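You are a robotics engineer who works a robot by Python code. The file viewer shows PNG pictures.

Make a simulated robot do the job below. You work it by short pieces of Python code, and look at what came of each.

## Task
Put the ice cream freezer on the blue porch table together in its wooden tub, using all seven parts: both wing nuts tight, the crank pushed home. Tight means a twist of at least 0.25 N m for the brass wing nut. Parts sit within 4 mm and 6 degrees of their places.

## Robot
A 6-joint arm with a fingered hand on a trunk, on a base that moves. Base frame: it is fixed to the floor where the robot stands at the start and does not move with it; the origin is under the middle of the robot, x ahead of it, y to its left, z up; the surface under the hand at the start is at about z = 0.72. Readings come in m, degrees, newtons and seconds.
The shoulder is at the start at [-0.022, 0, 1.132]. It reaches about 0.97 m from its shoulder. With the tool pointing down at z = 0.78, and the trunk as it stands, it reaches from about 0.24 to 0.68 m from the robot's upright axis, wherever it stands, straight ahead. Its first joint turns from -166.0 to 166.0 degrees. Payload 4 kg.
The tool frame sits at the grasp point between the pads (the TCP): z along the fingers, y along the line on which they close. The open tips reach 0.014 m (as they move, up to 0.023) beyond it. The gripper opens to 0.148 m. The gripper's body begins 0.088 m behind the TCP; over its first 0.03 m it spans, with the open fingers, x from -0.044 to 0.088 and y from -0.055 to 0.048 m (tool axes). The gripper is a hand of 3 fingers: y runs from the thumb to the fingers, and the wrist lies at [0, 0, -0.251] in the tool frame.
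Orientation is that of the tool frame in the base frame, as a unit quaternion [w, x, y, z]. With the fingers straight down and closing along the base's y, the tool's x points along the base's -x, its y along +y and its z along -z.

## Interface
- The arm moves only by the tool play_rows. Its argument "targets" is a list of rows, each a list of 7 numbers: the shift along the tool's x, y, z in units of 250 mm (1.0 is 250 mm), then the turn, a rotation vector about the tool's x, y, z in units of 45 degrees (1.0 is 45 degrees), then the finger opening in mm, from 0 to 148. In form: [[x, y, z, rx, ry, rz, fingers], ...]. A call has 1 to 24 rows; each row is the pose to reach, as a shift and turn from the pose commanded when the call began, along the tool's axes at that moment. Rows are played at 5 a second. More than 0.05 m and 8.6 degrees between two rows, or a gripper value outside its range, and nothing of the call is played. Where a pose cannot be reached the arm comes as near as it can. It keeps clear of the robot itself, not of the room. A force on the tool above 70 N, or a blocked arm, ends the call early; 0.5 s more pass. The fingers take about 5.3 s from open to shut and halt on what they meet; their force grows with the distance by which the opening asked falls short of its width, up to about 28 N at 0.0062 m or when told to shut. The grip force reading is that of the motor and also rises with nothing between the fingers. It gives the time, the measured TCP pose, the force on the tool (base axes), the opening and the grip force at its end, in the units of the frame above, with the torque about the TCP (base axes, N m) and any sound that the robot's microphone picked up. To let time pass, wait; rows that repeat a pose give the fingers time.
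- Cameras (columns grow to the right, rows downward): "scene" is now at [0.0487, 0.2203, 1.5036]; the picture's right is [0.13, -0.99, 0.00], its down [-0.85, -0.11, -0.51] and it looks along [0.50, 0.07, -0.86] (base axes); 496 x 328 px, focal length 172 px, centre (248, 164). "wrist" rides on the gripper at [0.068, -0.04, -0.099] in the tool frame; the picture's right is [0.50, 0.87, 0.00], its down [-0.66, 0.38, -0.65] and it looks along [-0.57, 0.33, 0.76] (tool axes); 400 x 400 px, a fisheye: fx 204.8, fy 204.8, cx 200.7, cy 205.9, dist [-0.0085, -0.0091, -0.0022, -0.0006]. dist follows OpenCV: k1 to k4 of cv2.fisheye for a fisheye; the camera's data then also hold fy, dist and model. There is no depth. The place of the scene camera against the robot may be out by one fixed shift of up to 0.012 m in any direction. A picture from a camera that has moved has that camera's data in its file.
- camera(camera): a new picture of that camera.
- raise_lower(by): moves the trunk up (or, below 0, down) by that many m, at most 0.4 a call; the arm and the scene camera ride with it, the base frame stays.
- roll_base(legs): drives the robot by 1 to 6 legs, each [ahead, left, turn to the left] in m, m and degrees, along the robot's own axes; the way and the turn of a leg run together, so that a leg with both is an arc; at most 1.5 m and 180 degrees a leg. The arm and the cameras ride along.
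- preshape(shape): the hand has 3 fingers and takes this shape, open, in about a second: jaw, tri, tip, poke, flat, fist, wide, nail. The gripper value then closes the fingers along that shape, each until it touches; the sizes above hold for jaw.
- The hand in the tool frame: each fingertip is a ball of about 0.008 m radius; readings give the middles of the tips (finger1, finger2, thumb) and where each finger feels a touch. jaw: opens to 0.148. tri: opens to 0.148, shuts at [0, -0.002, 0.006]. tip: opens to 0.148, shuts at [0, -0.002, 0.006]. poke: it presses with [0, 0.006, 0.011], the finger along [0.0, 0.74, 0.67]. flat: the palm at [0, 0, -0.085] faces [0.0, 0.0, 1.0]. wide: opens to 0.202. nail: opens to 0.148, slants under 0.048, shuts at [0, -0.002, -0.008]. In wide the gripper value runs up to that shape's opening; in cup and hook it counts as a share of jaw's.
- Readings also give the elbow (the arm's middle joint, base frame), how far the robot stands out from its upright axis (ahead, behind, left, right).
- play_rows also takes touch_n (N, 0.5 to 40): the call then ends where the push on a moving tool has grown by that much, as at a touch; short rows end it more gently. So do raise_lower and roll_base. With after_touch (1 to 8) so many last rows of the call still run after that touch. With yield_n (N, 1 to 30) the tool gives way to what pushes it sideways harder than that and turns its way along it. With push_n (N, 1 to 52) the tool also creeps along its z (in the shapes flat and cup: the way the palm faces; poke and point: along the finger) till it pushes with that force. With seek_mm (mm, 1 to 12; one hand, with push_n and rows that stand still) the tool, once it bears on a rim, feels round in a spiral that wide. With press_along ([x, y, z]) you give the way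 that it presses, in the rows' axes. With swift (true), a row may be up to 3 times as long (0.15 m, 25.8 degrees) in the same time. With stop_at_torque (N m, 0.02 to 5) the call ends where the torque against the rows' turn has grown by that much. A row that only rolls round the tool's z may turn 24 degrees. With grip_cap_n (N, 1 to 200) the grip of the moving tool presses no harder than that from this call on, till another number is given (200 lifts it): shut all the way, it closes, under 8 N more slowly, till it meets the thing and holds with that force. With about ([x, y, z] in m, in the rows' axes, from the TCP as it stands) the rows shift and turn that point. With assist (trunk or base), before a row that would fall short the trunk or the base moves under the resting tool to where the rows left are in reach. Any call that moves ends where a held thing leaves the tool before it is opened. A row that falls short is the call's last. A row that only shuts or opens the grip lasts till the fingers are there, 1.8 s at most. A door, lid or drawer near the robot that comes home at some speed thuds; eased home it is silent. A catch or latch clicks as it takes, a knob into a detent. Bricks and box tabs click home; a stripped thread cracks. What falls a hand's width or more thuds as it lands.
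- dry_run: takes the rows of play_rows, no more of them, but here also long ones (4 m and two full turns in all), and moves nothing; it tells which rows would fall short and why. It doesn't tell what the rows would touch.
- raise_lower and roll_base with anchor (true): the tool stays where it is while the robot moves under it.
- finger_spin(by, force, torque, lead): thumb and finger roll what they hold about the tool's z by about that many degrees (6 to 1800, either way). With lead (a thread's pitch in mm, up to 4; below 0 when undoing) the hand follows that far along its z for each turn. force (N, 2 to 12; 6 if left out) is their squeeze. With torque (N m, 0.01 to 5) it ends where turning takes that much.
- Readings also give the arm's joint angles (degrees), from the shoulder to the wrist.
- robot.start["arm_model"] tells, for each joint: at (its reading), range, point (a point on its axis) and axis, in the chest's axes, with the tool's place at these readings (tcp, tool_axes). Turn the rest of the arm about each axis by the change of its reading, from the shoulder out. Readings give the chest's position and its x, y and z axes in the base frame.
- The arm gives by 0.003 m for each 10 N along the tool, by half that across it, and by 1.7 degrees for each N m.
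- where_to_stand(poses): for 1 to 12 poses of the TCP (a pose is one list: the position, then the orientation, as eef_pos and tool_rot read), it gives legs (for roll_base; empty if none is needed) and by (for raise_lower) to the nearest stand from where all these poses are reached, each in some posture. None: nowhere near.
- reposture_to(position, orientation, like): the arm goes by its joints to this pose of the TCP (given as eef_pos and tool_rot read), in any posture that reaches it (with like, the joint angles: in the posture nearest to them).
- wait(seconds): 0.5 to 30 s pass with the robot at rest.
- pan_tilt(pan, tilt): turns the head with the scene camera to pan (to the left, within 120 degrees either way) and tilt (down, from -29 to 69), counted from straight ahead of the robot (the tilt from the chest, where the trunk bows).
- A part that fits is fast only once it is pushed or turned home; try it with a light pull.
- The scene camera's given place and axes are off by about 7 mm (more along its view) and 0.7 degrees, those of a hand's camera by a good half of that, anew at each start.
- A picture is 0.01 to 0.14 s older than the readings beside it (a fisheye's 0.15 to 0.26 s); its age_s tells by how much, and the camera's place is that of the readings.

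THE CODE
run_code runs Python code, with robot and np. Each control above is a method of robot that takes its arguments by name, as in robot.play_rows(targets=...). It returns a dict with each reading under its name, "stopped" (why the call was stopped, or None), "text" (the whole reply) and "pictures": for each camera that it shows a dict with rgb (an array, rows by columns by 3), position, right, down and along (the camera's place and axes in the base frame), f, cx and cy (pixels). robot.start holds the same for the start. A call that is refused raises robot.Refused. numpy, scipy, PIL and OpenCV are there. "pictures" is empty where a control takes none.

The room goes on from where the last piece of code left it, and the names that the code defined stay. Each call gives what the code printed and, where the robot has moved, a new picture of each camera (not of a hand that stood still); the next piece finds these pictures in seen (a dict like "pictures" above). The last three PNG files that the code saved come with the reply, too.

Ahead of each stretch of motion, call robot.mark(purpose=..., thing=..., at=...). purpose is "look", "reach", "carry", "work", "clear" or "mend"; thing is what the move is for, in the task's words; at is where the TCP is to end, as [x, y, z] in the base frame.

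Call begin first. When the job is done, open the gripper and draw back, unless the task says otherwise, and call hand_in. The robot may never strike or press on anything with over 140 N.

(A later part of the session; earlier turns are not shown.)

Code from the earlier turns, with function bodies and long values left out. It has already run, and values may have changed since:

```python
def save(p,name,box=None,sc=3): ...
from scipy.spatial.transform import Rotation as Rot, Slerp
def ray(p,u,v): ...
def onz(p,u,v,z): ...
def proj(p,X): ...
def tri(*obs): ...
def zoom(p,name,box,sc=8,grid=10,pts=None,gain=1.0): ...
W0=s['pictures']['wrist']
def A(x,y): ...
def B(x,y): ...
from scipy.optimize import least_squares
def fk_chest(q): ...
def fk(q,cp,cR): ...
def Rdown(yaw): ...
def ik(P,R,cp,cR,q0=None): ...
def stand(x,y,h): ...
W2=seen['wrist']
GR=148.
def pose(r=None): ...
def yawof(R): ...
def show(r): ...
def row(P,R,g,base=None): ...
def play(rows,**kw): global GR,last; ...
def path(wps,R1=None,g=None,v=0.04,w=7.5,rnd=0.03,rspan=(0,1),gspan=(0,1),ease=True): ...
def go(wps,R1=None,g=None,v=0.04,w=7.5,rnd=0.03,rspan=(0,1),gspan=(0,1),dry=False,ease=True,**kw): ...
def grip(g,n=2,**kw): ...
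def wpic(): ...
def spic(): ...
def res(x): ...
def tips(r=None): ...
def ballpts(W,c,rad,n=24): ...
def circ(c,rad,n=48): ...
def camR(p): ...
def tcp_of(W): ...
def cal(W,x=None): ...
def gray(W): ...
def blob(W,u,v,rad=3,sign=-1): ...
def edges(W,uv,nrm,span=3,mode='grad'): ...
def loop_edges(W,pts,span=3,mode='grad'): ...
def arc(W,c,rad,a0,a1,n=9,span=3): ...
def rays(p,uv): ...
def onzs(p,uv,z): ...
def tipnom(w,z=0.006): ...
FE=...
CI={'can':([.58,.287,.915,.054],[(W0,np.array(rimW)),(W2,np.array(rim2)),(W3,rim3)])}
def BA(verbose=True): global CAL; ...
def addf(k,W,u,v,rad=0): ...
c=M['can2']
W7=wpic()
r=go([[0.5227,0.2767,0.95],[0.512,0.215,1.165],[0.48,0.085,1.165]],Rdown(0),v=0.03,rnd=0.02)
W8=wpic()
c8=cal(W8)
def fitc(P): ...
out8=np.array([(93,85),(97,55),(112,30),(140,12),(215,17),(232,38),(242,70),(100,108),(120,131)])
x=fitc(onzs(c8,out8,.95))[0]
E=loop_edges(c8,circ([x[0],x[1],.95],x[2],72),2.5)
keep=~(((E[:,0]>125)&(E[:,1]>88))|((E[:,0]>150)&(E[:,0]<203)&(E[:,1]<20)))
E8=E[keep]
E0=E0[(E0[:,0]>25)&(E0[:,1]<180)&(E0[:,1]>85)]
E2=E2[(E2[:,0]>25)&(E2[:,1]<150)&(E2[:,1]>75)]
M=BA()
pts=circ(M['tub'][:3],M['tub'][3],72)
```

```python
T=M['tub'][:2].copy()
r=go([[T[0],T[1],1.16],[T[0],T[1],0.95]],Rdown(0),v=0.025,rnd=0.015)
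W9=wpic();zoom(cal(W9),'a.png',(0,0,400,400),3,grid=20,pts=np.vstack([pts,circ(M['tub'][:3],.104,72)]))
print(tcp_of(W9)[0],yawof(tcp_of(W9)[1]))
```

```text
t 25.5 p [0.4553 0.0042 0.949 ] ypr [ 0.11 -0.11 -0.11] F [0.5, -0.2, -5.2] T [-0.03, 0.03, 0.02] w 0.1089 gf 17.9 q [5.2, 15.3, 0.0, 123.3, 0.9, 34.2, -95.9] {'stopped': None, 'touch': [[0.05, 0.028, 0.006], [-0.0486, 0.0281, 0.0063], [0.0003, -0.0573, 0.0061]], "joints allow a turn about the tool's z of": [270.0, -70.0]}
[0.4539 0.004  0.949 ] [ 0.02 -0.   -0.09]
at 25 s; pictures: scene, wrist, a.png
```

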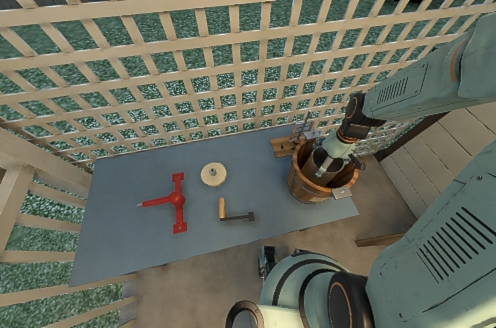

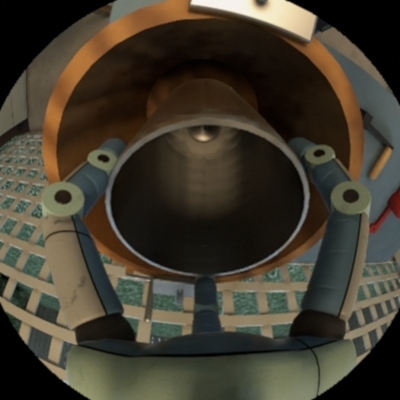

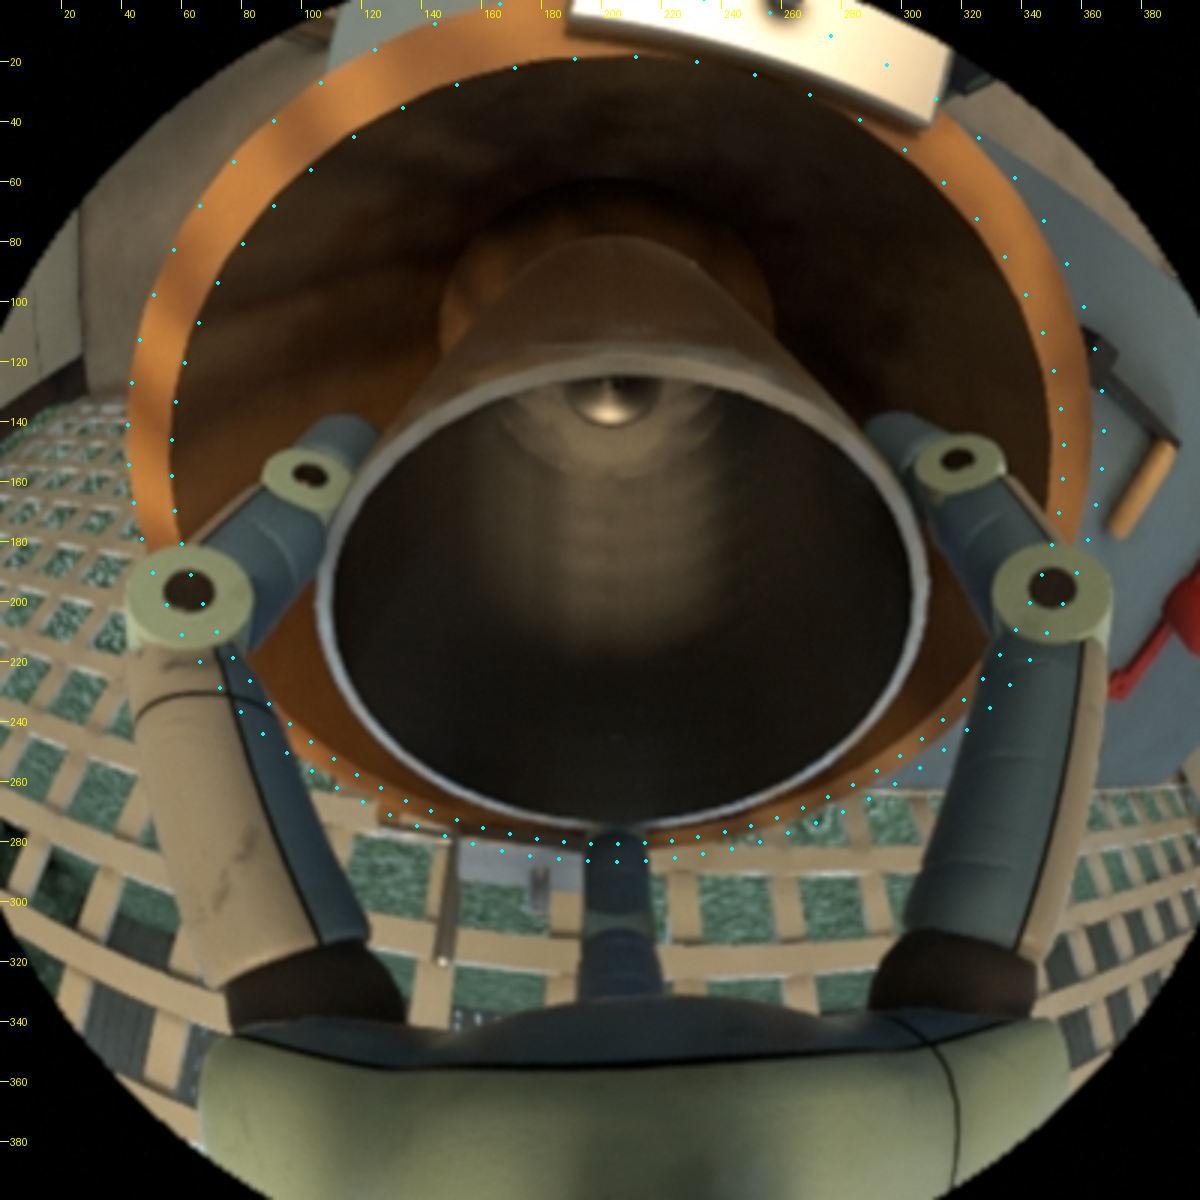

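```python
c9=cal(W9)
E=loop_edges(c9,circ([.4548,.0046,.9445],.1165,72),4)
keep=((E[:,1]<175)&(E[:,1]>8)&~((E[:,0]>180)&(E[:,0]<320))&~((E[:,0]>355)&(E[:,1]>100)&(E[:,1]<130)))|((E[:,1]>250)&(((E[:,0]>100)&(E[:,0]<122))|((E[:,0]>222)&(E[:,0]<312))))
E9=E[keep];CI['tub'][1].append((W9,E9))
for z in (.94,.943,.946): print(z,fitc(onzs(c9,E9,z)),fitc(onzs(cal(W8),E8,z)))
M=BA(False);print(M['tub'])
E=loop_edges(c9,circ([.4539,.004,.949+.018],.0558,36),3,'bright')
print('can in hand',fitc(onzs(cal(W9),E,.949+.0178)))
```

```text
0.94 (array([0.4572, 0.0048, 0.1205]), np.float64(0.00291)) (array([0.4555, 0.0052, 0.119 ]), np.float64(0.00028))
0.943 (array([0.4553, 0.0036, 0.1171]), np.float64(0.00282)) (array([0.4551, 0.0056, 0.1179]), np.float64(0.00027))
0.946 (array([0.4533, 0.0023, 0.1137]), np.float64(0.00274)) (array([0.4547, 0.0059, 0.1168]), np.float64(0.00027))
cal mm [-3.7177 -1.1089  2.3783] deg [0.5745 0.1637 0.1635] sd [0.2686 0.4634 0.3765] [0.0802 0.0779 0.0683] tipr 0.008615543429387152 tip rms 0.1447871914043988
[0.4553 0.0037 0.9429 0.1172]
can in hand (array([0.4551, 0.0054, 0.0566]), np.float64(0.00033))
at 25 s; pictures: none, as the robot has not moved
```

```python
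def rel(d,n=1,g=None,dR=None,**kw):
    p,R=pose();rv=np.zeros(3) if dR is None else Rot.from_matrix(dR).as_rotvec()
    return play([row(p+np.array(d)*(i+1)/n,Rot.from_rotvec(rv*(i+1)/n).as_matrix()@R,GR if g is None else g) for i in range(n)],**kw)
r=rel([0.0003,-0.0008,-0.06],20,touch_n=5)
r=robot.wait(seconds=0.5);last=r;show(r)
W10=wpic()
```

```text
t 29.3 p [0.4542 0.0062 0.9064] ypr [ 0.11 -0.11 -0.11] F [-0.2, 0.2, -3.9] T [0.04, 0.0, 0.04] w 0.1091 gf 17.8 q [5.2, 20.9, 0.0, 124.0, 1.2, 27.9, -96.2] {'stopped': "stopped in row 17: the force on the tool changed by as much as was asked; the commanded pose now lies on the row's line, as far along as the tool got", 'touch': [[0.0499, 0.0275, 0.0065], [-0.0491, 0.0278, 0.0056], [0.0005, -0.0568, 0.0062]], "joints allow a turn about the tool's z of": [270.0, -70.0], 'stopped in row 17': "the force on the tool changed by as much as was asked; the commanded pose now lies on the row's line, as far along as the tool got"}
t 29.8 p [0.4542 0.0062 0.9064] ypr [ 0.11 -0.11 -0.11] F [-1.1, 0.3, -4.4] T [0.0, -0.04, 0.02] w 0.1091 gf 18.1 q [5.2, 20.9, 0.0, 124.0, 1.1, 27.9, -96.2] {'stopped': None, 'mean force': [0.04, -0.39, -4.28], 'touch': [[0.05, 0.0286, 0.0047], [-0.0494, 0.0275, 0.0061], [-0.0001, -0.0568, 0.0069]]}
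at 30 s; pictures: scene, wrist
```

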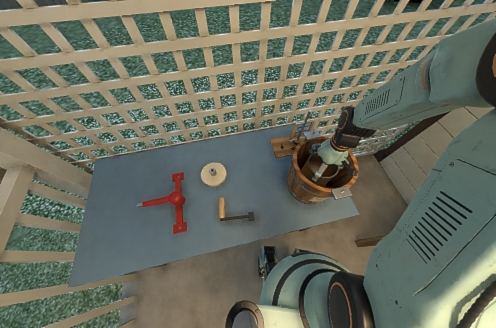

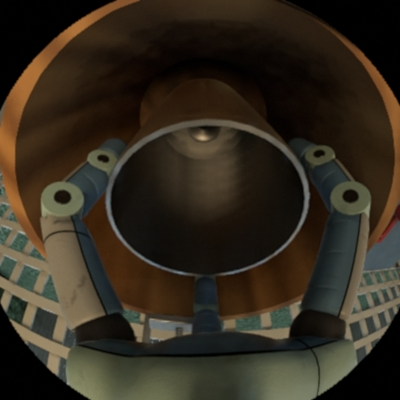

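```python
def rel2(d,n=2,hold=2,g=None,dR=None,**kw):
    p,R=pose();rv=np.zeros(3) if dR is None else Rot.from_matrix(dR).as_rotvec()
    rows=[row(p+np.array(d)*(i+1)/n,Rot.from_rotvec(rv*(i+1)/n).as_matrix()@R,GR if g is None else g) for i in range(n)]
    return play(rows+[rows[-1]]*hold,**kw)
print(tcp_of(W10)[0])
r=rel2([0,-0.0015,-0.004],3)
W10=wpic();print(tcp_of(W10)[0])
```

```text
[0.4541 0.0035 0.9053]
t 31.3 p [0.4555 0.004  0.906 ] ypr [ 0.11 -0.23 -0.  ] F [2.8, 1.3, 5.7] T [0.08, -0.02, 0.04] w 0.1086 gf 18.2 q [5.4, 21.0, 0.0, 124.0, 1.4, 27.7, -96.6] {'stopped': None, 'mean force': [1.95, 2.03, 5.05], 'touch': [[0.0505, 0.0289, 0.0057], [-0.0493, 0.0279, 0.0064], [0.0003, -0.0565, 0.0066]], "joints allow a turn about the tool's z of": [270.0, -70.0]}
[0.4548 0.0033 0.9038]
at 31 s; pictures: scene, wrist
```

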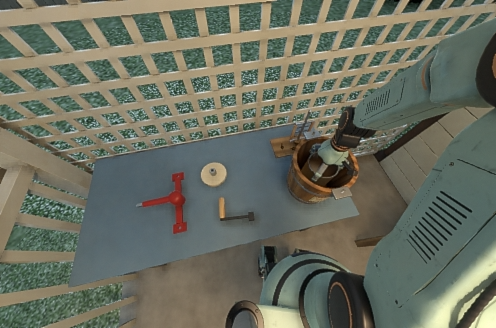

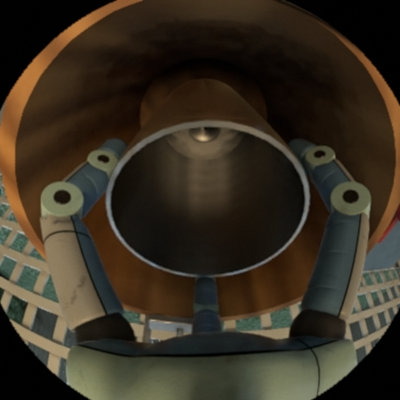

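```python
print(list(last['pictures']))
def pose_read(r):
    q=r['tool_rot'];return np.array(r['eef_pos']),Rot.from_quat([q[1],q[2],q[3],q[0]]).as_matrix()
def pose(r=None):
    r=r or last
    if r is last and 'wrist' not in r['pictures']: r['pictures']['wrist']=robot.camera(camera='wrist')['pictures']['wrist']
    return tcp_of(r['pictures']['wrist']) if 'wrist' in r['pictures'] else pose_read(r)
robot.mark(purpose="clear",thing="can",at=[0.455,0.004,1.03])
grip(138,1)
r=go([[0.455,0.0035,1.03]],Rdown(-50),v=0.02,rspan=(.6,1))
W11=wpic();print(last['eef_pos'],tcp_of(W11)[0])
zoom(cal(W11),'a.png',(0,0,400,400),3,grid=20,pts=np.vstack([circ(M['tub'][:3],M['tub'][3],72),circ([*M['tub'][:2],.922],.0558,36)]))
```

```text
[]
t 33.5 p [0.4549 0.0035 0.9042] ypr [ 0.07 -0.05 -0.11] F [0.2, 0.0, 1.0] T [0.0, -0.01, 0.01] w 0.1363 gf 0.0 q [5.2, 20.9, 0.0, 124.0, 1.1, 27.8, -96.2] {'stopped': None, 'mean force': [0.16, 0.18, -0.33], "joints allow a turn about the tool's z of": [270.0, -70.0]}
t 36.6 p [0.4544 0.0027 1.0282] ypr [-50.04  -0.12   0.16] F [0.3, -0.2, 0.7] T [0.0, 0.0, 0.03] w 0.1364 gf 0.0 q [5.6, 6.5, 0.0, 119.2, 1.0, 47.0, -46.2] {'stopped': None, "joints allow a turn about the tool's z of": [220.0, -120.0]}
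[0.4546, 0.0033, 1.0295] [0.4544 0.0027 1.0282]
at 37 s; pictures: scene, wrist, a.png
```

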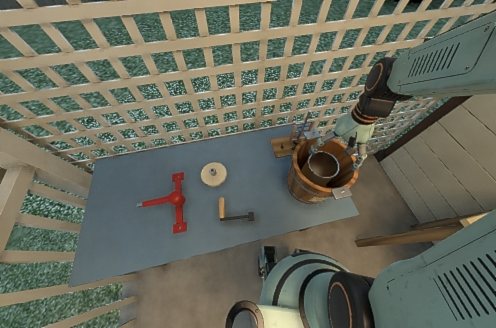

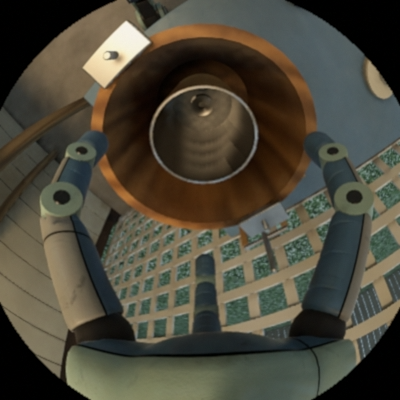

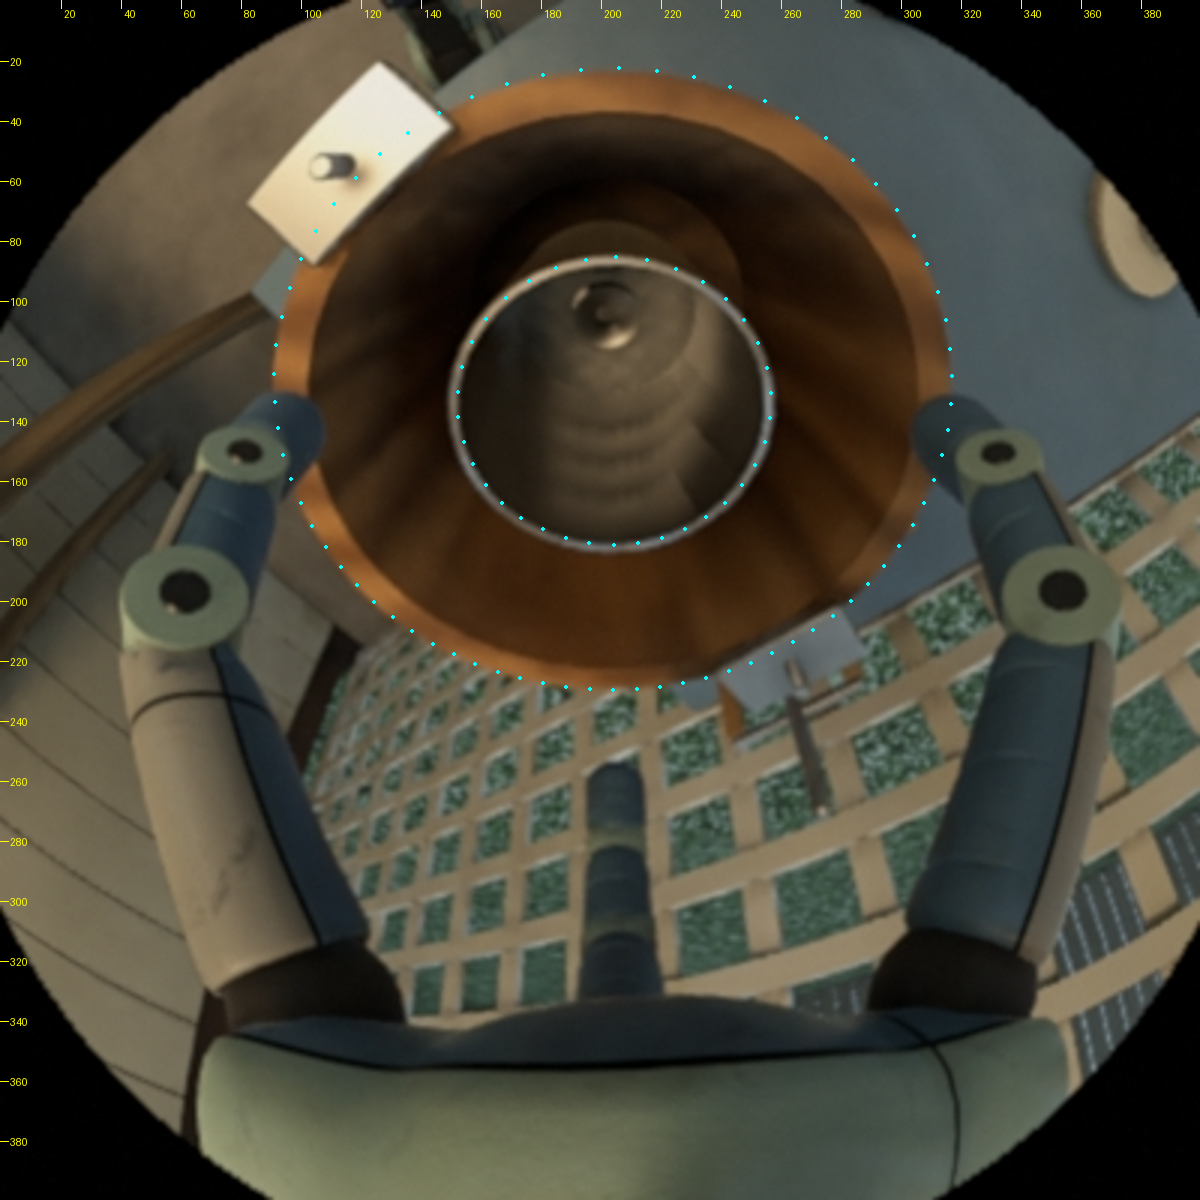

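```python
FE['dtop']=[(W0,28,238),(W2,11,211),(W9,*blob(W9,147,320,2,1)),(W11,273.5,269.7)]
c11=cal(W11)
E=loop_edges(c11,circ(M['tub'][:3],M['tub'][3],72),2.5)
keep=~(((E[:,0]<156)&(E[:,1]<92))|((E[:,1]>126)&(E[:,1]<170))|((E[:,0]>222)&(E[:,0]<284)&(E[:,1]>190)))
CI['tub'][1].append((W11,E[keep]))
CI['can3']=([.455,.003,.922,.056],[(W11,loop_edges(c11,circ([.455,.003,.922],.056,24),3,'bright'))])
print('can',fitc(onzs(c11,CI['can3'][1][0][1],.9225)),'tub',fitc(onzs(c11,E[keep],.943)))
can3=CI.pop('can3')
M=BA(False);print(M['dtop'],M['tub'])
D=M['dtop']
robot.mark(purpose="reach",thing="dasher",at=[D[0],D[1],0.94])
r=go([[0.6,0.03,1.03],[D[0],D[1],1.005]],Rdown(-102),g=50,v=0.025,gspan=(0,.01))
W12=wpic();zoom(cal(W12),'a.png',(0,0,400,400),3,grid=20,pts=[D])
```

```text
can (array([0.4561, 0.002 , 0.056 ]), np.float64(0.00011)) tub (array([0.4556, 0.003 , 0.1168]), np.float64(0.00041))
cal mm [-3.7881 -1.3694  2.2693] deg [0.625  0.1465 0.181 ] sd [0.2592 0.4961 0.4071] [0.0699 0.0719 0.0607] tipr 0.008834145821510275 tip rms 0.15826075344696483
[0.6956 0.0447 0.9525] [0.4549 0.0032 0.9429 0.1169]
t 39.4 p [0.6964 0.0458 1.0062] ypr [-101.86    0.     -0.14] F [0.1, -0.7, 0.5] T [0.03, -0.03, 0.02] w 0.0503 gf 0.1 q [-0.5, 42.5, 0.0, 61.4, -0.1, 69.2, 12.4] {'stopped': None, "joints allow a turn about the tool's z of": [160.0, -180.0]}
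at 39 s; pictures: scene, wrist, a.png
```

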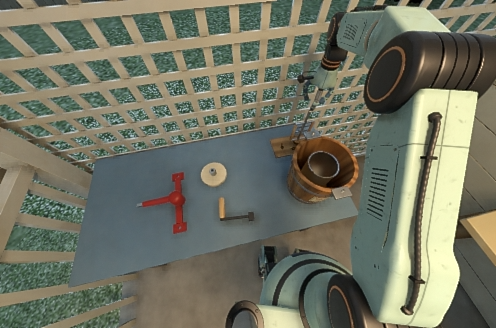

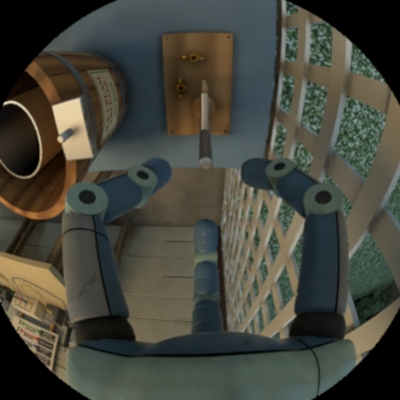

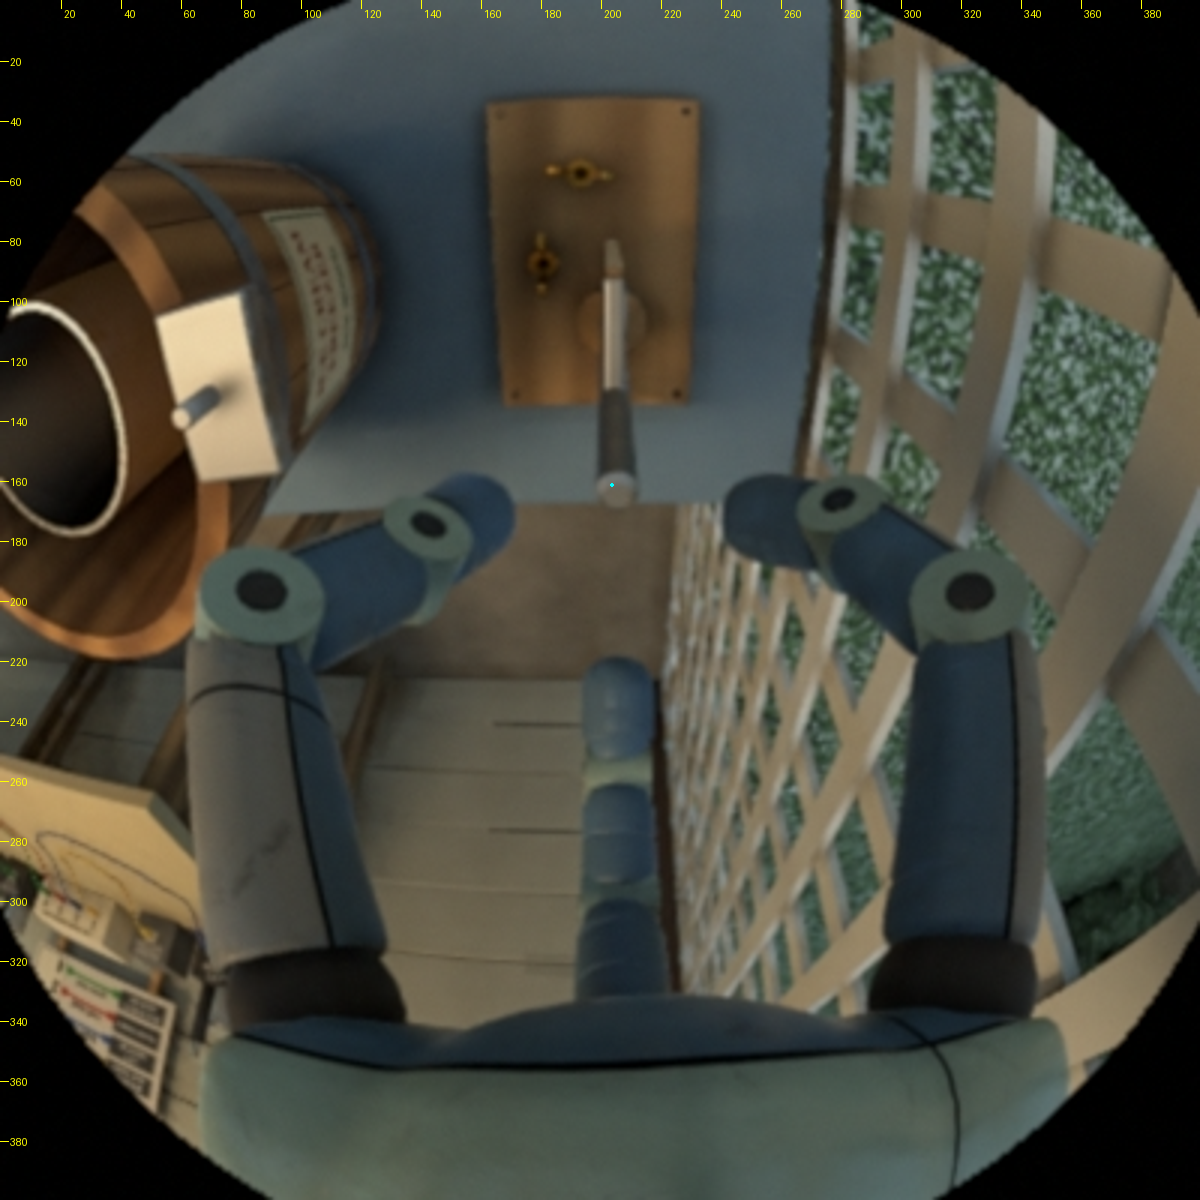

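```python
addf('dtop',W12,205.2,162.5)
addf('nutA',W12,193,57.3,2.2);addf('nutB',W12,180.5,87.5,2.2)
addf('sNL',W12,166.3,37.5,2);addf('sFL',W12,228.3,36.7,2);addf('sNR',W12,171.7,131.2,2)
M=BA()
zoom(W12,'a.png',(150,25,250,180),8,gain=1.3);zoom(W12,'b.png',(40,85,110,170),12);zoom(W11,'c.png',(75,15,160,95),12)
```

```text
cal mm [-3.7941 -1.626   2.2755] deg [0.5303 0.1388 0.1674] sd [0.2515 0.481  0.404 ] [0.0605 0.0635 0.0527] tipr 0.008867758552530683 tip rms 0.1471393424102964
lid [0.4607 0.4607 0.7632] 0.35
ffar [0.4283 0.6326 0.7245] 0.35
fnear [0.1992 0.5485 0.7352] 0.63
sNL [0.597 0.15  0.721] 0.48
sFL [0.6969 0.1841 0.7207] 0.38
sNR [ 0.6561 -0.0246  0.7212] 0.37
nutB [0.6496 0.0655 0.7286] 0.36
nutA [0.6533 0.1252 0.7296] 0.47
dtop [0.6973 0.0441 0.9524] 0.41
can [0.5869 0.2852 0.904  0.0561] 0.31
can2 [0.5223 0.2776 0.905  0.0558] 0.54
tub [0.4551 0.0031 0.9429 0.1169] 1.1
at 39 s; pictures: a.png, b.png, c.png
```

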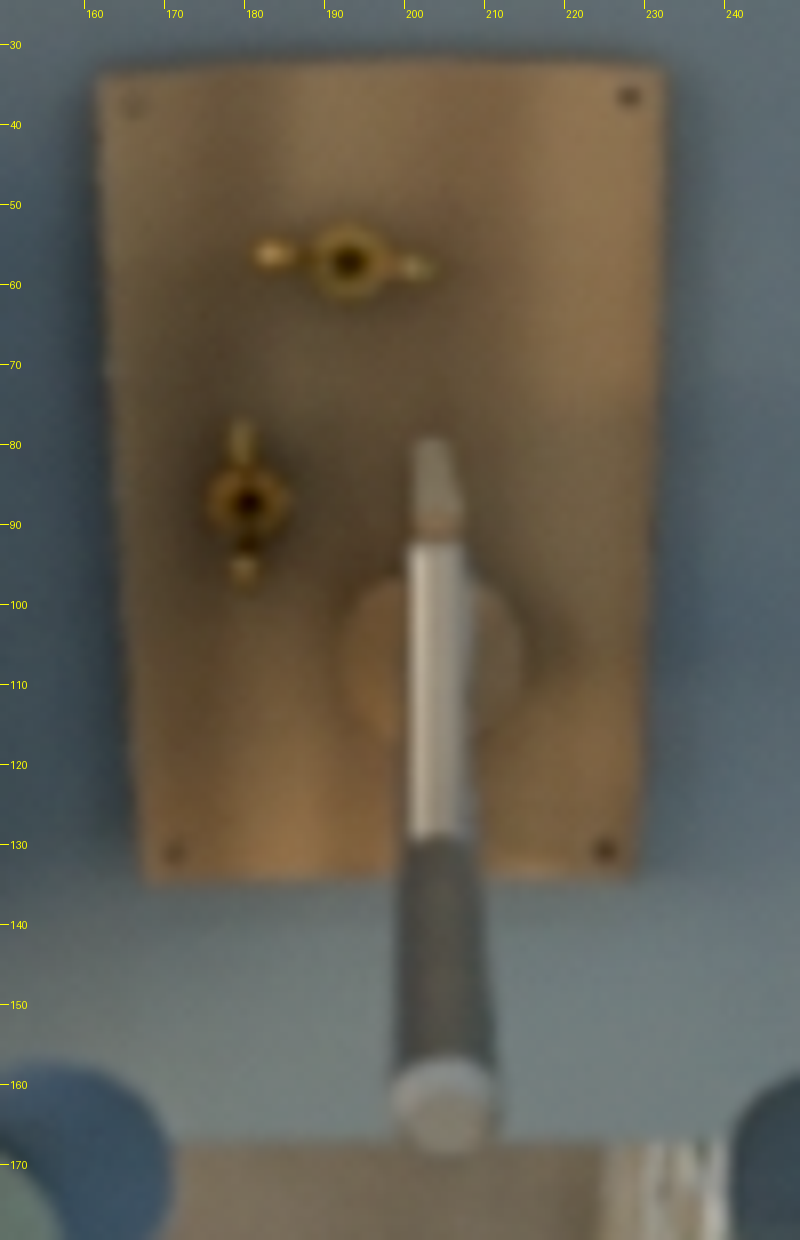

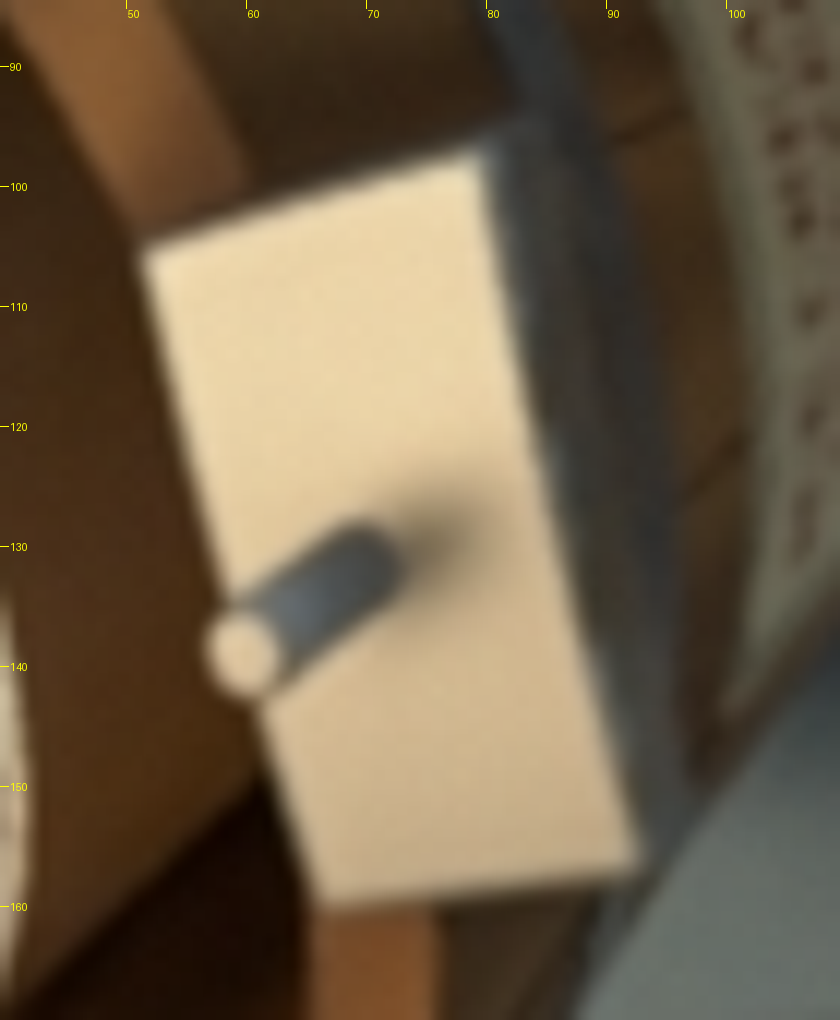

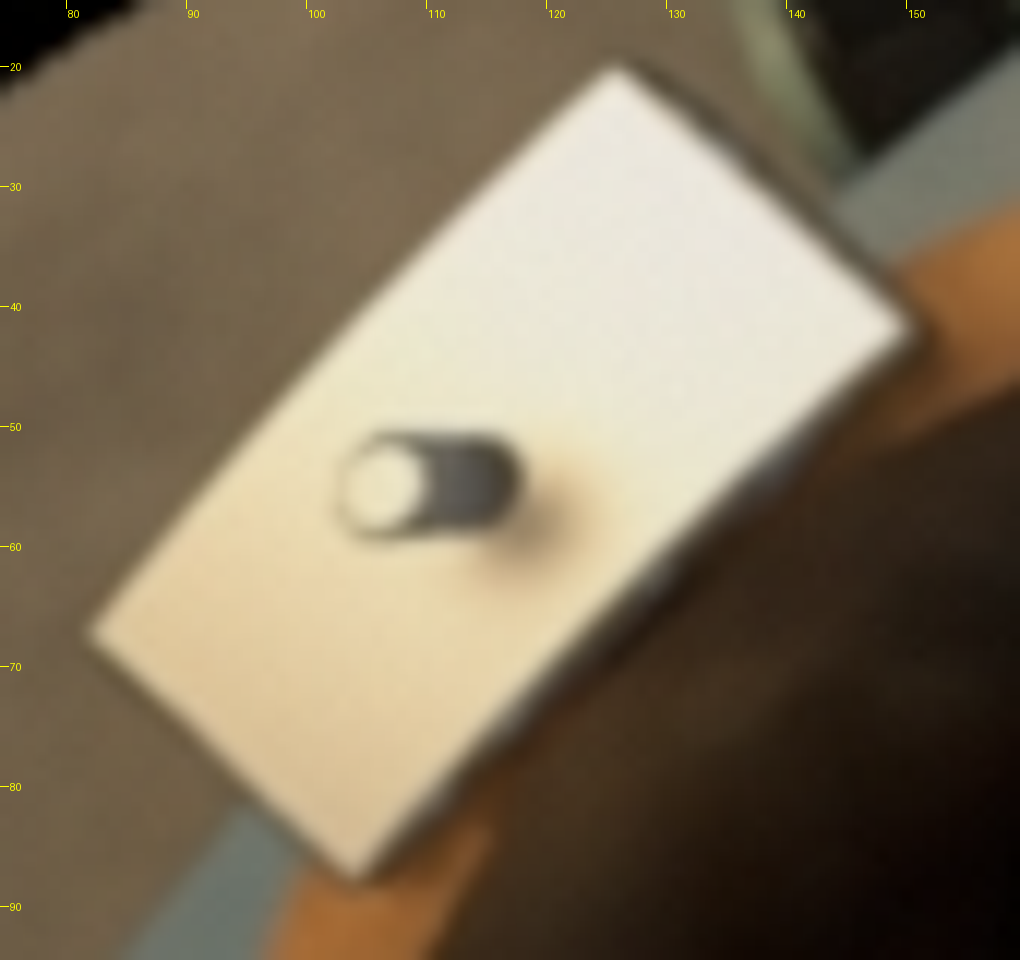

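```python
D=M['dtop']
r=go([[D[0],D[1],0.934]],Rdown(-102),v=0.015)
r=grip(0,2,grip_cap_n=16);print(r['fingertips'])
W13=wpic();zoom(cal(W13),'a.png',(100,40,300,260),5,grid=20,pts=[D])
```

```text
t 41.0 p [0.6956 0.0441 0.9301] ypr [-101.72   -0.07   -0.1 ] F [-0.2, 0.2, 0.2] T [0.01, 0.01, -0.01] w 0.0508 gf 0.0 q [-0.3, 47.3, 0.0, 64.9, -0.1, 60.7, 12.1] {'stopped': None, "joints allow a turn about the tool's z of": [160.0, -180.0]}
t 43.9 p [0.6956 0.0441 0.9296] ypr [-101.72   -0.07   -0.1 ] F [0.2, 0.2, 0.4] T [0.03, 0.01, 0.0] w 0.0087 gf 11.6 q [-0.3, 47.3, 0.0, 65.0, -0.1, 60.6, 12.1] {'stopped': None, 'mean force': [0.08, -0.06, 0.0], 'touch': [[0.0061, 0.0018, 0.0062], [-0.0023, 0.001, 0.0059], [0.0016, -0.009, 0.0051]], "joints allow a turn about the tool's z of": [160.0, -180.0]}
[[0.0096, 0.0057, 0.0058], [-0.0069, 0.0043, 0.0065], [-0.0003, -0.0136, 0.0061]]
at 44 s; pictures: scene, wrist, a.png
```

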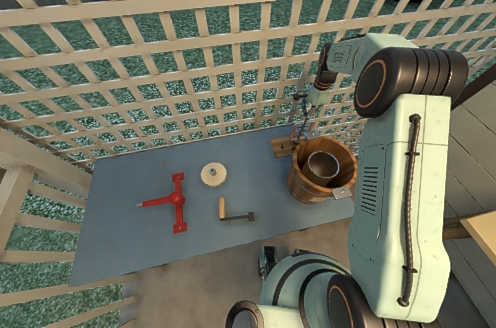

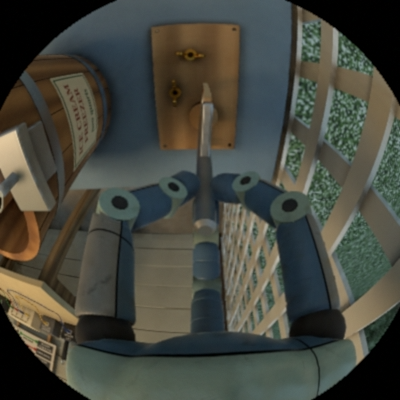

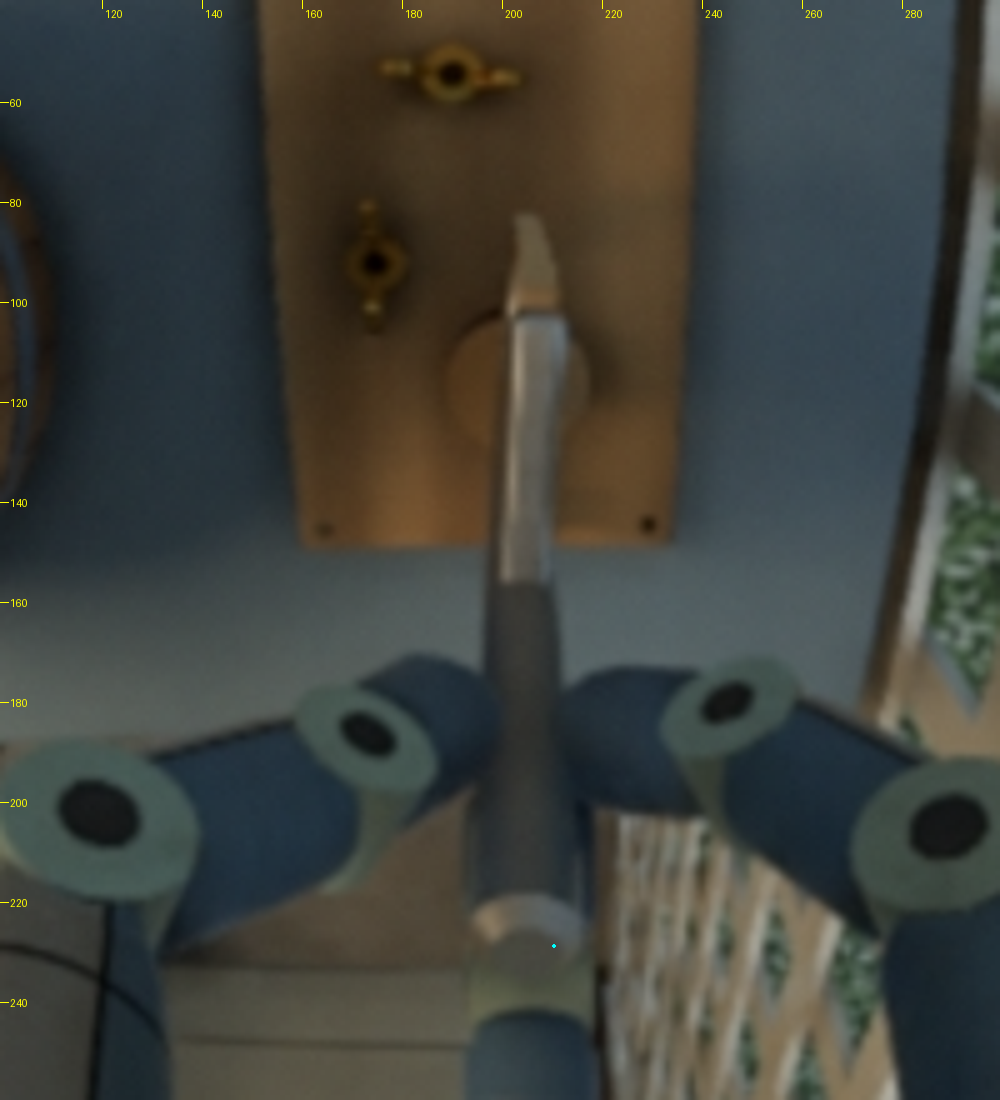

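```python
def allp():
    r=last;f_=fk(r['joint angles'],np.array(r['chest position']),np.array(r['chest axes']).T)[0]
    print('   eef',np.array(r['eef_pos']),'cam',pose()[0],'fk',f_)
allp()
addf('nutA',W13,190,54.3,2.5);addf('nutB',W13,174.8,92,2.5);addf('sNR',W13,164.5,145.3,2)
robot.mark(purpose="carry",thing="dasher",at=[0.4555,0.0025,0.95])
p,R=pose()
r=go([[p[0],p[1],0.985]],v=0.012);allp()
wp=[[0.68,0.05,1.05],[0.645,0.06,1.22],[0.4555,0.0025,1.215],[0.4555,0.0025,1.17]]
go(wp,Rdown(-102),v=0.03,rnd=0.015,dry=True);
W14=wpic()
```

```text
eef [0.6972 0.0451 0.9311] cam [0.6956 0.0441 0.9296] fk [0.6979 0.044  0.9304]
t 45.9 p [0.6965 0.0427 0.987 ] ypr [-101.76   -0.06   -0.15] F [-0.8, -0.2, -1.6] T [0.0, -0.01, 0.03] w 0.0089 gf 15.5 q [-0.3, 43.4, 0.0, 62.7, 0.0, 66.9, 12.1] {'stopped': None, 'touch': [[0.0065, 0.0026, 0.0045], [-0.0039, 0.0009, 0.0051], [0.0014, -0.0089, 0.0053]], "joints allow a turn about the tool's z of": [160.0, -180.0]}
   eef [0.6972 0.0448 0.9879] cam [0.6965 0.0427 0.987 ] fk [0.6969 0.0443 0.9875]
18 every row is in reach
fingertips at the last pose, as now bent (base frame): [[0.463, 0.013, 1.166], [0.458, -0.003, 1.166], [0.442, 0.008, 1.166]]
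at 46 s; pictures: scene, wrist
```

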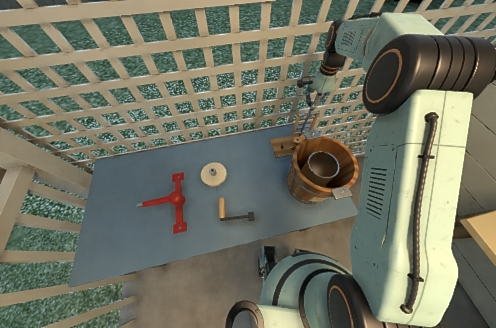

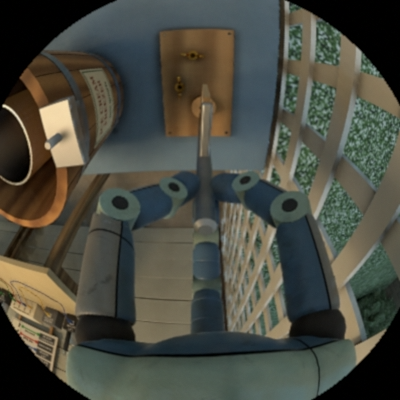

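```python
LOG=[]
def pose(r=None):
    r=r or last
    if '_pose' in r: return r['_pose']
    if r is last and 'wrist' not in r['pictures']: r['pictures']['wrist']=robot.camera(camera='wrist')['pictures']['wrist']
    L=[pose_read(r),fk(r['joint angles'],np.array(r['chest position']),np.array(r['chest axes']).T)[:2]]
    if 'wrist' in r['pictures']: L.append(tcp_of(r['pictures']['wrist']));LOG.append(L)
    r['_pose']=(np.mean([l[0] for l in L],axis=0),Rot.from_matrix([l[1] for l in L]).mean().as_matrix());return r['_pose']
r=go(wp,Rdown(-102),v=0.03,rnd=0.015);allp()
W15=wpic();S15=spic()
p,R=pose()
zoom(cal(W15),'a.png',(100,30,310,240),5,grid=20,pts=[p+R[:,2]*k for k in(0,.05,.1,.15,.2)]+[[.4555,.0025,.922],[.4555,.0025,.745]])
zoom(S15,'b.png',(280,60,400,200),8,pts=[p+R[:,2]*k for k in(0,.05,.1,.15,.2)])
```

```text
t 50.0 p [0.4555 0.0027 1.1701] ypr [-102.24    0.01    0.13] F [-0.9, 0.3, -3.3] T [-0.03, 0.02, -0.01] w 0.0089 gf 15.8 q [5.9, -2.7, 0.0, 105.3, 0.8, 70.1, 6.2] {'stopped': None, 'touch': [[0.006, 0.001, 0.0048], [-0.0034, 0.0004, 0.0052], [0.0005, -0.0093, 0.0044]], "joints allow a turn about the tool's z of": [160.0, -170.0], '_pose': (array([0.4555, 0.0027, 1.1701]), array([[ 0.2121,  0.9772,  0.0023],
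       [ 0.9773, -0.2121, -0.0003],
       [ 0.0002,  0.0023, -1.    ]]))}
   eef [0.4558 0.0032 1.1693] cam [0.4555 0.0027 1.1701] fk [0.4558 0.0029 1.1704]
at 50 s; pictures: scene, wrist, a.png, b.png
```

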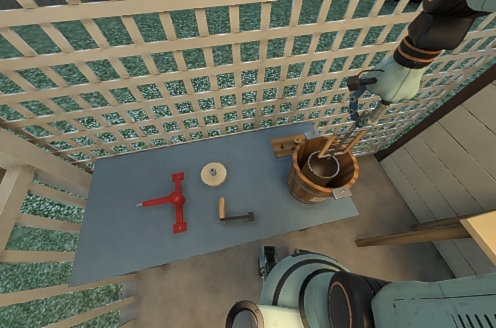

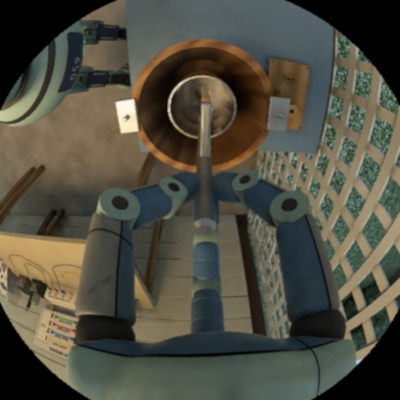

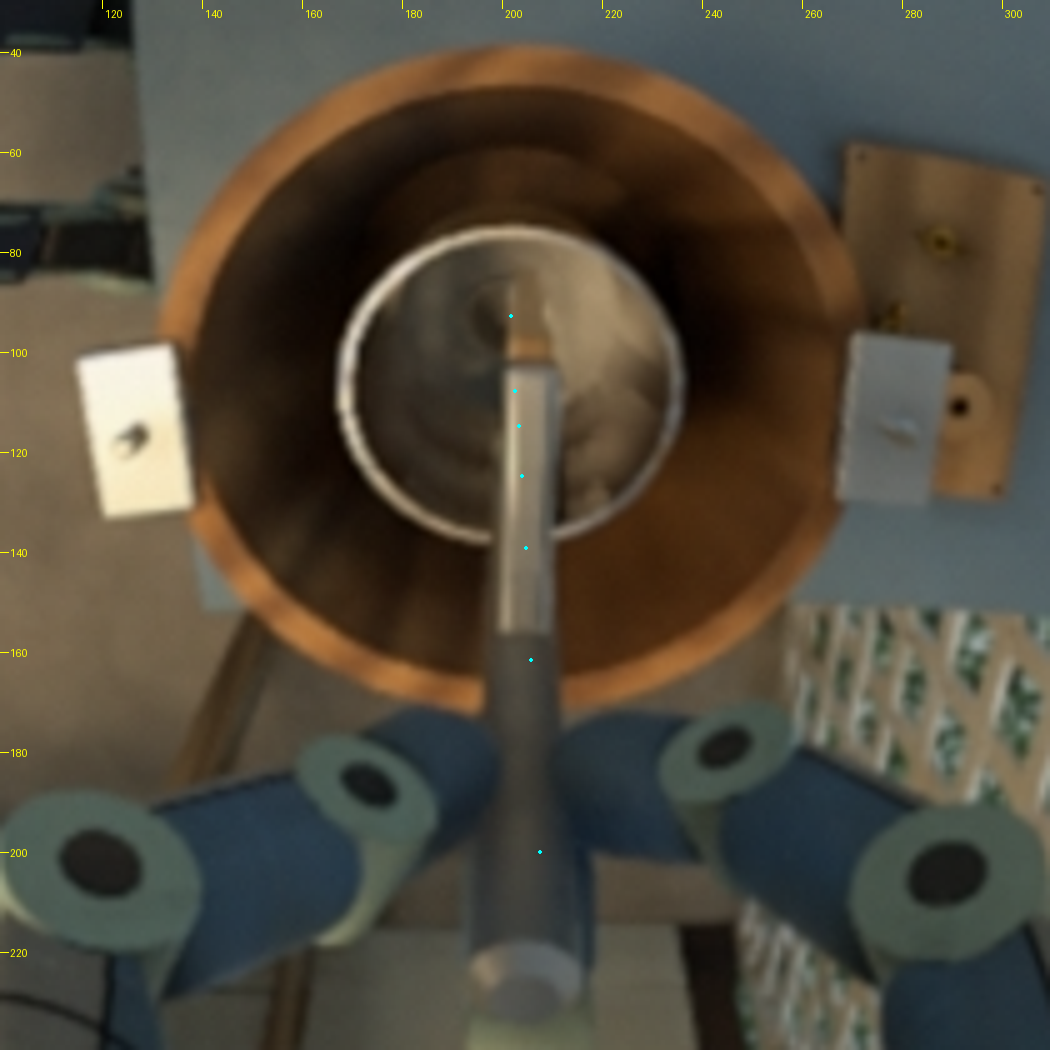

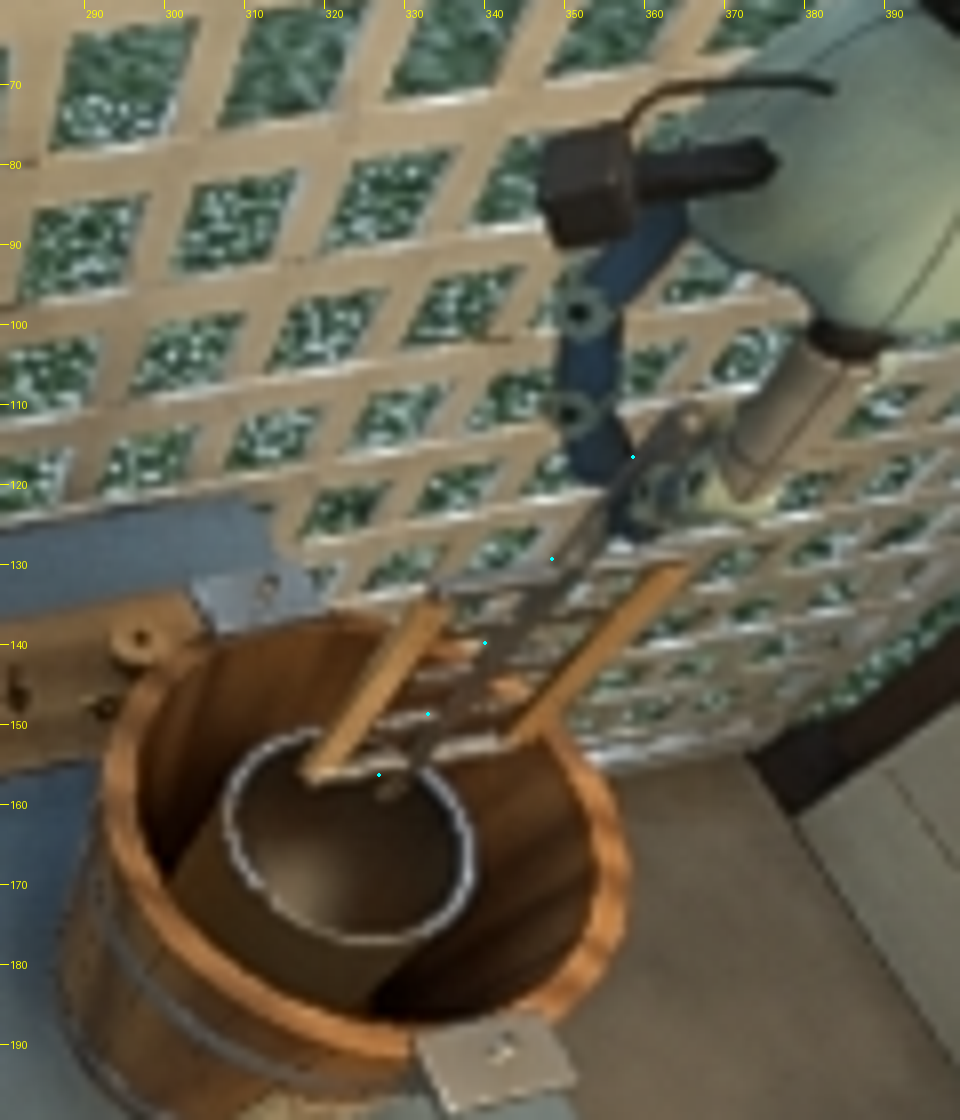

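```python
def show(r):
    p,R=pose(r)
    ex={k:v for k,v in r.items() if k not in ('text','pictures','t','eef_pos','tool_rot','wrist_force','ft_torque','grip_width','grip_force','shape','fingertips','joint angles','elbow','trunk travel left (down, up)','robot x, y, heading','stands out','chest position','chest axes','head pan, tilt','_pose') and not k.startswith('stopped in')}
    print('t',r['t'],'p',p,'ypr',yawof(R),'F',r['wrist_force'],'T',r['ft_torque'],'w',r['grip_width'],'gf',r['grip_force'],'q',r['joint angles'],ex)
c15=cal(W15)
FE['hold']=[(W15,*blob(W15,291.5,110.8,2)),(W12,203.5,106.7),(W13,203.2,116)]
FE['studN']=[(W11,106.2,55.1),(W15,124.3,118)]
FE['studF']=[(W12,59.8,139),(W15,281.3,116.8),(W9,179,302.5),(W11,266,230.5)]
FE['pN1']=[(W11,150.5,41.8),(W15,134.6,98),(W8,196,12.7),(W9,310,41)]
FE['pN2']=[(W11,104,88),(W15,138.5,130.7),(W8,155.5,9.3)]
FE['pF1']=[(W12,51,105.3),(W15,269.8,96),(W2,13,156.3)]
FE['pF2']=[(W12,66,160.3),(W15,267,129.4)]
addf('nutA',W15,288,78,1.6);addf('sNL',W15,272,60.8,1.5)
E=loop_edges(c15,circ(M['tub'][:3],M['tub'][3],72),2.5)
keep=~(((E[:,1]>68)&(E[:,1]<135)&(E[:,0]>250))|((E[:,1]>94)&(E[:,1]<135))|(E[:,1]>165))
CI['tub'][1].append((W15,E[keep]))
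Ec=loop_edges(c15,circ([.4555,.0025,.922],.056,24),3,'bright');Ec=Ec[~((abs(Ec[:,0]-204)<10)&(Ec[:,1]>120))]
can3[1].append((W15,Ec));CI['can3']=can3
M=BA()
print('grasp tcp',tcp_of(W13)[0])
print('can now',fitc(onzs(cal(W15),Ec,.922)),tcp_of(W15)[0])
```

```text
cal mm [-3.5171 -1.9897  2.2656] deg [0.4667 0.0361 0.2264] sd [0.2283 0.4696 0.4143] [0.0481 0.0516 0.0426] tipr 0.009010788951463648 tip rms 0.14836774438010955
lid [0.4612 0.4605 0.7633] 0.38
ffar [0.4291 0.6323 0.7245] 0.36
fnear [0.1998 0.5492 0.7341] 0.7
sNL [0.5968 0.1501 0.721 ] 0.51
sFL [0.697  0.1837 0.7208] 0.38
sNR [ 0.6549 -0.0242  0.7223] 0.52
nutB [0.6483 0.066  0.7301] 0.63
nutA [0.6514 0.1255 0.7318] 0.63
dtop [0.6973 0.044  0.9523] 0.38
hold [0.6962 0.0457 0.7425] 0.57
studN [ 0.3466 -0.0255  0.991 ] 0.33
studF [0.5707 0.0411 0.9647] 0.52
pN1 [ 0.3447 -0.0031  0.9485] 0.76
pN2 [ 0.3645 -0.0515  0.9617] 0.27
pF1 [0.5465 0.0643 0.9469] 0.51
pF2 [0.5657 0.0094 0.9482] 0.15
can [0.5866 0.285  0.9045 0.0559] 0.33
can2 [0.5222 0.2776 0.9048 0.0558] 0.54
tub [0.4551 0.0031 0.9427 0.117 ] 0.98
can3 [0.4533 0.0028 0.9286 0.0542] 0.2
grasp tcp [0.6956 0.0441 0.9296]
can now (array([0.4538, 0.0016, 0.0555]), np.float64(0.00104)) [0.4549 0.002  1.1705]
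at 50 s; pictures: none, as the robot has not moved
```

```python
r=go([[0.4547,0.0015,1.14],[0.4547,0.0015,1.0]],Rdown(-102),v=0.014,rnd=.01);allp()
W16=wpic()
r=rel([0,0,-0.066],22,touch_n=3);allp()
W17=wpic()
zoom(cal(W17),'a.png',(0,0,400,400),3,grid=20,pts=circ([.455,.0028,.922],.0558,36))
```

```text
t 53.5 p [0.4539 0.0034 1.0017] ypr [-102.32    0.02    0.05] F [0.2, 0.9, -2.5] T [-0.03, -0.02, 0.01] w 0.0098 gf 16.1 q [5.6, 9.2, 0.0, 121.0, 1.0, 42.6, 6.0] {'stopped': None, 'touch': [[0.0063, 0.0015, 0.0047], [-0.003, -0.0005, 0.0051], [0.0008, -0.009, 0.0044]], "joints allow a turn about the tool's z of": [160.0, -170.0]}
   eef [0.454  0.0033 1.0021] cam [0.4539 0.0034 1.0017] fk [0.4543 0.0028 1.0012]
t 57.5 p [0.4537 0.0022 0.9527] ypr [-102.23   -0.      0.11] F [-0.4, -0.1, -1.2] T [-0.02, 0.03, -0.02] w 0.0097 gf 15.9 q [5.6, 14.8, 0.0, 123.1, 1.2, 34.9, 5.7] {'stopped': "stopped in row 18: the force on the tool changed by as much as was asked; the commanded pose now lies on the row's line, as far along as the tool got", 'touch': [[0.0059, 0.001, 0.0049], [-0.0024, -0.0002, 0.0064], [0.0011, -0.0093, 0.0047]], "joints allow a turn about the tool's z of": [160.0, -170.0]}
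   eef [0.453  0.0027 0.9524] cam [0.4537 0.0022 0.9527] fk [0.4546 0.0023 0.9525]
at 58 s; pictures: scene, wrist, a.png
```

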